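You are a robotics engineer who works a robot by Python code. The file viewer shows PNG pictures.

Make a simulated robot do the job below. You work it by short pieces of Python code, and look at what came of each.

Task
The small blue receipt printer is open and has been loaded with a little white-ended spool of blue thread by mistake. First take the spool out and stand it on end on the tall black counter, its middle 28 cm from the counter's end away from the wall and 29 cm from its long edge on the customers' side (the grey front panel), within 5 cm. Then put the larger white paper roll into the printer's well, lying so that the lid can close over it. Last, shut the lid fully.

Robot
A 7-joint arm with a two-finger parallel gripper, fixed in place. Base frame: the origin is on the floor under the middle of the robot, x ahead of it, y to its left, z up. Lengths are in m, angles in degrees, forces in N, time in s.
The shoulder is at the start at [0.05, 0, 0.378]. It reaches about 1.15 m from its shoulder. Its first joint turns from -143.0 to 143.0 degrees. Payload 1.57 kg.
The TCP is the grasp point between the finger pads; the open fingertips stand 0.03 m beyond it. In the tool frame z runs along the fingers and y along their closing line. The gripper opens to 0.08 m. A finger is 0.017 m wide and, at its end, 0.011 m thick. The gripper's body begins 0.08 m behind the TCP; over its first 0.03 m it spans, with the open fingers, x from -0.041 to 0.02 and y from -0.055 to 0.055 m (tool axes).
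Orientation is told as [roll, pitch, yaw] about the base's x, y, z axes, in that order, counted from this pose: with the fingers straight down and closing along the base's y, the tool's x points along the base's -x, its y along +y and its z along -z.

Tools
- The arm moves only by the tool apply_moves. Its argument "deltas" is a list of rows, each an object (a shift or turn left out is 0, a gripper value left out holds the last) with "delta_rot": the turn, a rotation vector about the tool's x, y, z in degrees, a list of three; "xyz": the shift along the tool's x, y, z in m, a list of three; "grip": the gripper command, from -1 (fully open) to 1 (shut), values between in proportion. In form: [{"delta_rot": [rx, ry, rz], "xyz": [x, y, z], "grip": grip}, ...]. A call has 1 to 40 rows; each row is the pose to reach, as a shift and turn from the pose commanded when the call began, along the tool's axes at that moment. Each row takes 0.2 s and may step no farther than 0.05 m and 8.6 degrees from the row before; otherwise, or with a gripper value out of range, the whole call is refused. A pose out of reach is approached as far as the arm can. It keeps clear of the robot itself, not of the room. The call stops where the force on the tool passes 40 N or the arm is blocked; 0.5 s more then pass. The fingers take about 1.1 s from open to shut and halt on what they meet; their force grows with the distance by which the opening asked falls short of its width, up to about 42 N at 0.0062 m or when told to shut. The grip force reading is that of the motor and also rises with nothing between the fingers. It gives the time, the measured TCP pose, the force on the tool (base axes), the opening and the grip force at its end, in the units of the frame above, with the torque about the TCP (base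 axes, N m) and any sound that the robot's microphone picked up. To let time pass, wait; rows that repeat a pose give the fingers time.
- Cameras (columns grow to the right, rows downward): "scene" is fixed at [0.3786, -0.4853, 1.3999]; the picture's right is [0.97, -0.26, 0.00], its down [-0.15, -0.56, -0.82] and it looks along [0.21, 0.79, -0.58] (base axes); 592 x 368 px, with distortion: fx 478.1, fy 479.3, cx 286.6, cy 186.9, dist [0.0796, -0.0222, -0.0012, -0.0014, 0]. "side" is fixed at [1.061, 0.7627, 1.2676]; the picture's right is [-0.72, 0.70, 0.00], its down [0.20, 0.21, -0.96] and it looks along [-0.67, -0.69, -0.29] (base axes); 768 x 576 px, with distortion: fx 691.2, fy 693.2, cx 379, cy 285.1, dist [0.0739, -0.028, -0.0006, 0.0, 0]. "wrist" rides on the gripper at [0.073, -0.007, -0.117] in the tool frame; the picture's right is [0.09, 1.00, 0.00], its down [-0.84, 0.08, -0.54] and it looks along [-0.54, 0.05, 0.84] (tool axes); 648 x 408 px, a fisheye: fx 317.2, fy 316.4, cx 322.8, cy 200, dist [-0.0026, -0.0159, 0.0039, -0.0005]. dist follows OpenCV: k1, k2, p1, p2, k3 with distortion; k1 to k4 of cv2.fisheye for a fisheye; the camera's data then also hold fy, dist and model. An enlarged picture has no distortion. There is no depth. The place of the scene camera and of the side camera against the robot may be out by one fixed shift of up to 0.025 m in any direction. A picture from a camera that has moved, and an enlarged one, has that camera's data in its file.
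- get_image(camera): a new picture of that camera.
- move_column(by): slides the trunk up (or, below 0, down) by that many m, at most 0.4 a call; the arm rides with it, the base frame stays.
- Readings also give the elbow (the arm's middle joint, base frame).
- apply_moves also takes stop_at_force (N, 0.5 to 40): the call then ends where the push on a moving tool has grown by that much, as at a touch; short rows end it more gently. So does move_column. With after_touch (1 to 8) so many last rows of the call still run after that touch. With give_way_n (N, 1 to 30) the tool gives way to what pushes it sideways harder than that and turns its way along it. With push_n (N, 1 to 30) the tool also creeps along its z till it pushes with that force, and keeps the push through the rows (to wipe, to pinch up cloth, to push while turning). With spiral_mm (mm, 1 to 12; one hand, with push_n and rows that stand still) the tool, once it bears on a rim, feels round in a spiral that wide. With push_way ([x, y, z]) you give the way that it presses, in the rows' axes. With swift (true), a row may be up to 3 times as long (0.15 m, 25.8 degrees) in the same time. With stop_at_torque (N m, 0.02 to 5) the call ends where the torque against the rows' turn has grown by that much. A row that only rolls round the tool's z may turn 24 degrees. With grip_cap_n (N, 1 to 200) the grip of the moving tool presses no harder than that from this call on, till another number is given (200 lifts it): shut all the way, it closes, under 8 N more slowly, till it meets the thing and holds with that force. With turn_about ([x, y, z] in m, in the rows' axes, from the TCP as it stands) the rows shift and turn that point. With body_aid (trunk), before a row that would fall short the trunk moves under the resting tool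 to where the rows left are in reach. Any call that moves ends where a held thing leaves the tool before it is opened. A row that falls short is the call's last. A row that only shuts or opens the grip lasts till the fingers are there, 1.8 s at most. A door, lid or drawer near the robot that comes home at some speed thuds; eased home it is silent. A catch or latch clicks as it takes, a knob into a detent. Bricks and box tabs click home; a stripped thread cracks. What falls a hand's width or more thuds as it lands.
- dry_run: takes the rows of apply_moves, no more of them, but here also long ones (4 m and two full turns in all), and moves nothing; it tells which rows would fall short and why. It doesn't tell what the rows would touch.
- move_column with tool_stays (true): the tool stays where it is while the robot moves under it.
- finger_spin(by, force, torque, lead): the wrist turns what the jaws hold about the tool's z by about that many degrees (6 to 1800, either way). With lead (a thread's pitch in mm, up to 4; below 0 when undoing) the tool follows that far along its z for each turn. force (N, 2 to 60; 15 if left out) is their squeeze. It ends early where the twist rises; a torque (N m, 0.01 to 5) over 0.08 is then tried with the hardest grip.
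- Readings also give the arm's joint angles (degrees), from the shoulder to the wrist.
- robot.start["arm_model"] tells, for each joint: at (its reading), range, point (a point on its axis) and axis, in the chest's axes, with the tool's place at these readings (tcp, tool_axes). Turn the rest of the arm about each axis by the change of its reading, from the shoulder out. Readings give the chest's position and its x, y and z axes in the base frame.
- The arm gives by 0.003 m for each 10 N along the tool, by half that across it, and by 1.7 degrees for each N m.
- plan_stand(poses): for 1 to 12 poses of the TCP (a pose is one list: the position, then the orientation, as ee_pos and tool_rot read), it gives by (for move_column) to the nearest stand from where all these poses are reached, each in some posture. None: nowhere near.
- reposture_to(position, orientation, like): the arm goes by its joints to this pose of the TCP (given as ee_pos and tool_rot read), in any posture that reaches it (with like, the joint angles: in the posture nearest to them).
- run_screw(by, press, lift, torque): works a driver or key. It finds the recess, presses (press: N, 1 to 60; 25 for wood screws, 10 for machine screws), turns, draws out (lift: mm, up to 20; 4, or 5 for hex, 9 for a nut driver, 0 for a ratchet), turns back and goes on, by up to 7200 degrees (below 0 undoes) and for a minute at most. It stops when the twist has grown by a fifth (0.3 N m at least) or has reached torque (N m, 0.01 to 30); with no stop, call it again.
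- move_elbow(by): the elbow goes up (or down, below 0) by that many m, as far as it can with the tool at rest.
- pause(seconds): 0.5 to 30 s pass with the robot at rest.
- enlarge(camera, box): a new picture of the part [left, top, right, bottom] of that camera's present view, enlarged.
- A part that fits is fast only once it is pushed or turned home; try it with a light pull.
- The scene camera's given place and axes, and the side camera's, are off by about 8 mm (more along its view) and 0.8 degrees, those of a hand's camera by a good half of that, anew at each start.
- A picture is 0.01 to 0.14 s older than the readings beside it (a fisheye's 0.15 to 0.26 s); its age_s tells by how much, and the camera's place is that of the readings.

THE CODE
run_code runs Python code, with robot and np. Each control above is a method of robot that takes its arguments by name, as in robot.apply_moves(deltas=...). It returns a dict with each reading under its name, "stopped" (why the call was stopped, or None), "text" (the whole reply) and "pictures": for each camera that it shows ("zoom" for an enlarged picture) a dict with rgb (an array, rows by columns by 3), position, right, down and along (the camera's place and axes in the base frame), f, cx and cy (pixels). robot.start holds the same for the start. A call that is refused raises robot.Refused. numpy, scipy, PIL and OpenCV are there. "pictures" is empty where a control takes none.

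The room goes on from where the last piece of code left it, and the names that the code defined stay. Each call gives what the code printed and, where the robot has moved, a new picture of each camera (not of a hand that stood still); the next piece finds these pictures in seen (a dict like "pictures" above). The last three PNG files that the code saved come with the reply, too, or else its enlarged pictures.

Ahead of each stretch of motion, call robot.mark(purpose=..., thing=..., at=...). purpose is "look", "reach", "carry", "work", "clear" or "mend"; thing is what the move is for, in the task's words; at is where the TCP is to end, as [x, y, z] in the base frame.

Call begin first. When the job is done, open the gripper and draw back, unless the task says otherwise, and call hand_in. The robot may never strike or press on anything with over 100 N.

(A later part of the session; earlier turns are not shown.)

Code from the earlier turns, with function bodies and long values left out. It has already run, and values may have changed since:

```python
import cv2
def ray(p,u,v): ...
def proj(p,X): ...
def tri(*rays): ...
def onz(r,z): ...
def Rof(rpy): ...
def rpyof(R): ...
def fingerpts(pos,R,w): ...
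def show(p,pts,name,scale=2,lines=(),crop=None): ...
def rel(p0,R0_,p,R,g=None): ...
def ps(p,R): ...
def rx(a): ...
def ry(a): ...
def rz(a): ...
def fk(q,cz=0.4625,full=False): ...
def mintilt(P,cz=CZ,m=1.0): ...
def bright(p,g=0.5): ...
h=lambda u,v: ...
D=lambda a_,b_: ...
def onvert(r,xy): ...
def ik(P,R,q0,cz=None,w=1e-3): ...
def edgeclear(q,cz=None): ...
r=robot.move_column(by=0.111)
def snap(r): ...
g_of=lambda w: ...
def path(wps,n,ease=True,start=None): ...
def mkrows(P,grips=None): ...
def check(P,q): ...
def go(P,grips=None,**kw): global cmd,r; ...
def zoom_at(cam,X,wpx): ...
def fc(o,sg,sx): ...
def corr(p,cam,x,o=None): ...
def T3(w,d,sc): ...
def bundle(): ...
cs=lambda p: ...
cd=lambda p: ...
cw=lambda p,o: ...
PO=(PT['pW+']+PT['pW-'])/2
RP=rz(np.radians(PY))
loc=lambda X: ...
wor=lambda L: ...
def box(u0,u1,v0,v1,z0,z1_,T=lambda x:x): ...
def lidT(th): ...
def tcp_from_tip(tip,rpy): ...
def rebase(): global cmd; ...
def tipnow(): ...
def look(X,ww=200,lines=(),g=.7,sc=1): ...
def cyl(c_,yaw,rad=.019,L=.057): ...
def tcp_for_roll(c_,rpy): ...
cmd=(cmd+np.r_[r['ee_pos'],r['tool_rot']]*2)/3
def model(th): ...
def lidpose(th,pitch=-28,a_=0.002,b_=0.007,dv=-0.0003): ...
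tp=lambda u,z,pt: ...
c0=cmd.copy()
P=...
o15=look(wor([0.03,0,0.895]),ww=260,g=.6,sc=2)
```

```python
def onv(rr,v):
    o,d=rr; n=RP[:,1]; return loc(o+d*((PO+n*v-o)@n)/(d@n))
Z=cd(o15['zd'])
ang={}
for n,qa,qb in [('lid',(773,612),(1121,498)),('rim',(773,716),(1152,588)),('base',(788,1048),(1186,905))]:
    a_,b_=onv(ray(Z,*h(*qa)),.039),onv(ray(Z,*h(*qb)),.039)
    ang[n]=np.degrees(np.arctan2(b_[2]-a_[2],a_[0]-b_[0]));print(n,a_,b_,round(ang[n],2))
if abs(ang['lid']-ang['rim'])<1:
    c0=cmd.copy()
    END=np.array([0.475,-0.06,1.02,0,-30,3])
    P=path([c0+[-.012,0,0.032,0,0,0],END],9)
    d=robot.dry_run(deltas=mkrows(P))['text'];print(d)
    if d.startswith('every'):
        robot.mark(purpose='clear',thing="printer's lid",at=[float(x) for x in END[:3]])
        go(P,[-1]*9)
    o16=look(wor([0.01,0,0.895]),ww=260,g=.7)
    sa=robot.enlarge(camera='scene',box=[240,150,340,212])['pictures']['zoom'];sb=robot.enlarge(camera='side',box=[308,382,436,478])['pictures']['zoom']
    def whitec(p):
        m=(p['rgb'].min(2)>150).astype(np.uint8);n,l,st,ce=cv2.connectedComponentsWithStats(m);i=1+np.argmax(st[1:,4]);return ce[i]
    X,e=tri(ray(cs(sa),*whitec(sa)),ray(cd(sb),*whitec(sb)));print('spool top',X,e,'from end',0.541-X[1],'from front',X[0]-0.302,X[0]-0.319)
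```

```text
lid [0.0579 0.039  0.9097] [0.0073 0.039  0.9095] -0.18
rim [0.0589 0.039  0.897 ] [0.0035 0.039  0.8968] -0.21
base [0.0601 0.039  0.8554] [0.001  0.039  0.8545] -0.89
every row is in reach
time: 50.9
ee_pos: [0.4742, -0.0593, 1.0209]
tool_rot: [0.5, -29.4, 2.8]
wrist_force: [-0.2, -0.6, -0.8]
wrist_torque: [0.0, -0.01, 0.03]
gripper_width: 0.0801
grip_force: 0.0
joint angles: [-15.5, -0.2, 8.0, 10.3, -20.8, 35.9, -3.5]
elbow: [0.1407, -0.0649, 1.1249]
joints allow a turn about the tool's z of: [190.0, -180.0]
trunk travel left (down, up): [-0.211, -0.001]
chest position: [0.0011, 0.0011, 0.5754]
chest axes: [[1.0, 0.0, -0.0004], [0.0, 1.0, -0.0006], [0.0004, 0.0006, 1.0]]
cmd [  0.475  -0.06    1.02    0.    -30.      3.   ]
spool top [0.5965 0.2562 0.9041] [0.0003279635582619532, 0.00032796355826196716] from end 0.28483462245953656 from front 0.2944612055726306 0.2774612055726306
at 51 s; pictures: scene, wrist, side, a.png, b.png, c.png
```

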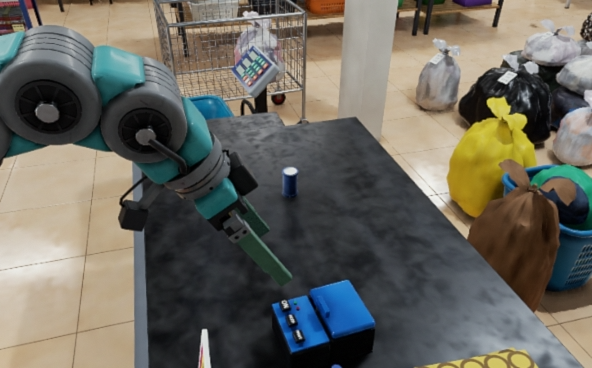

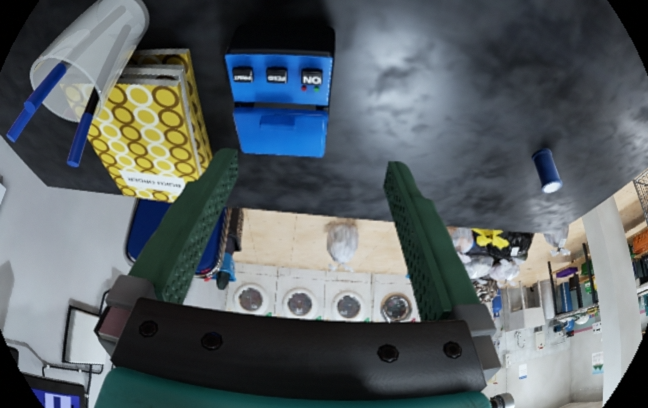

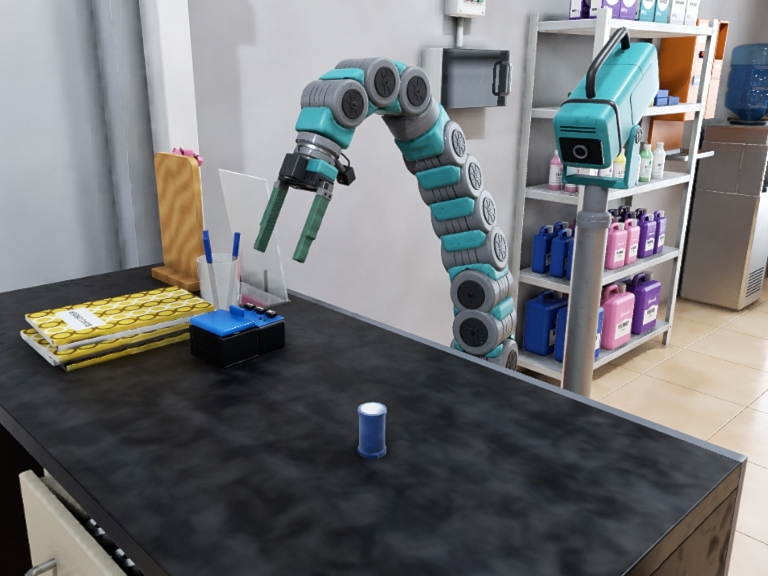

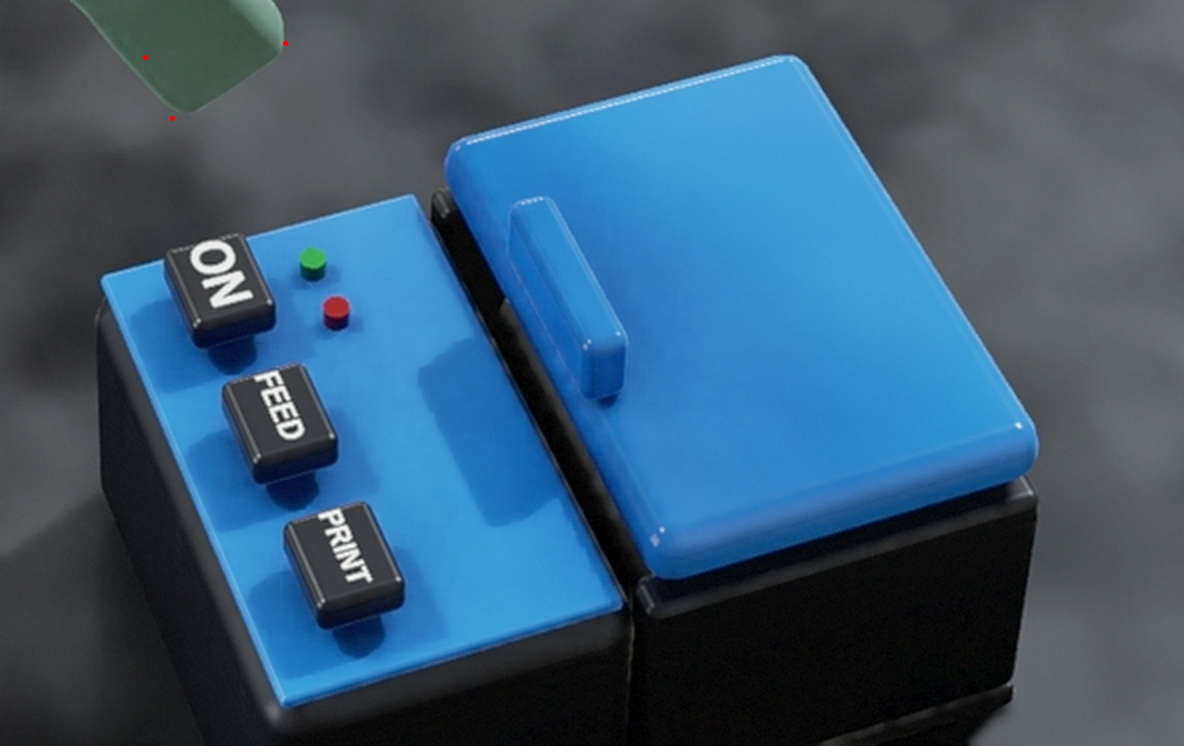

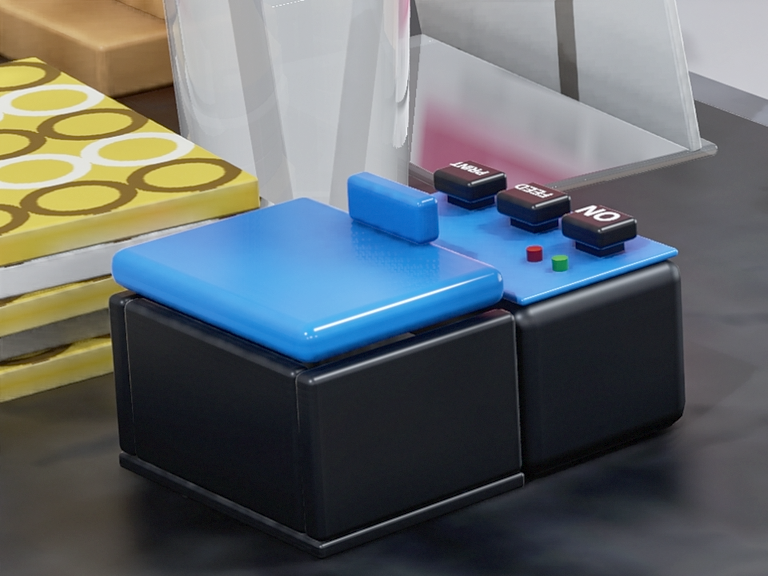

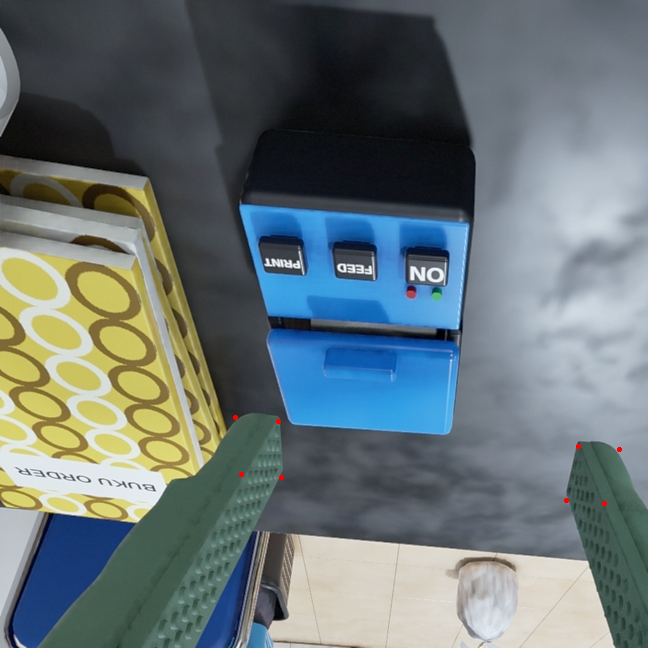

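Request:
hand_in()

```text
Handed in.
```

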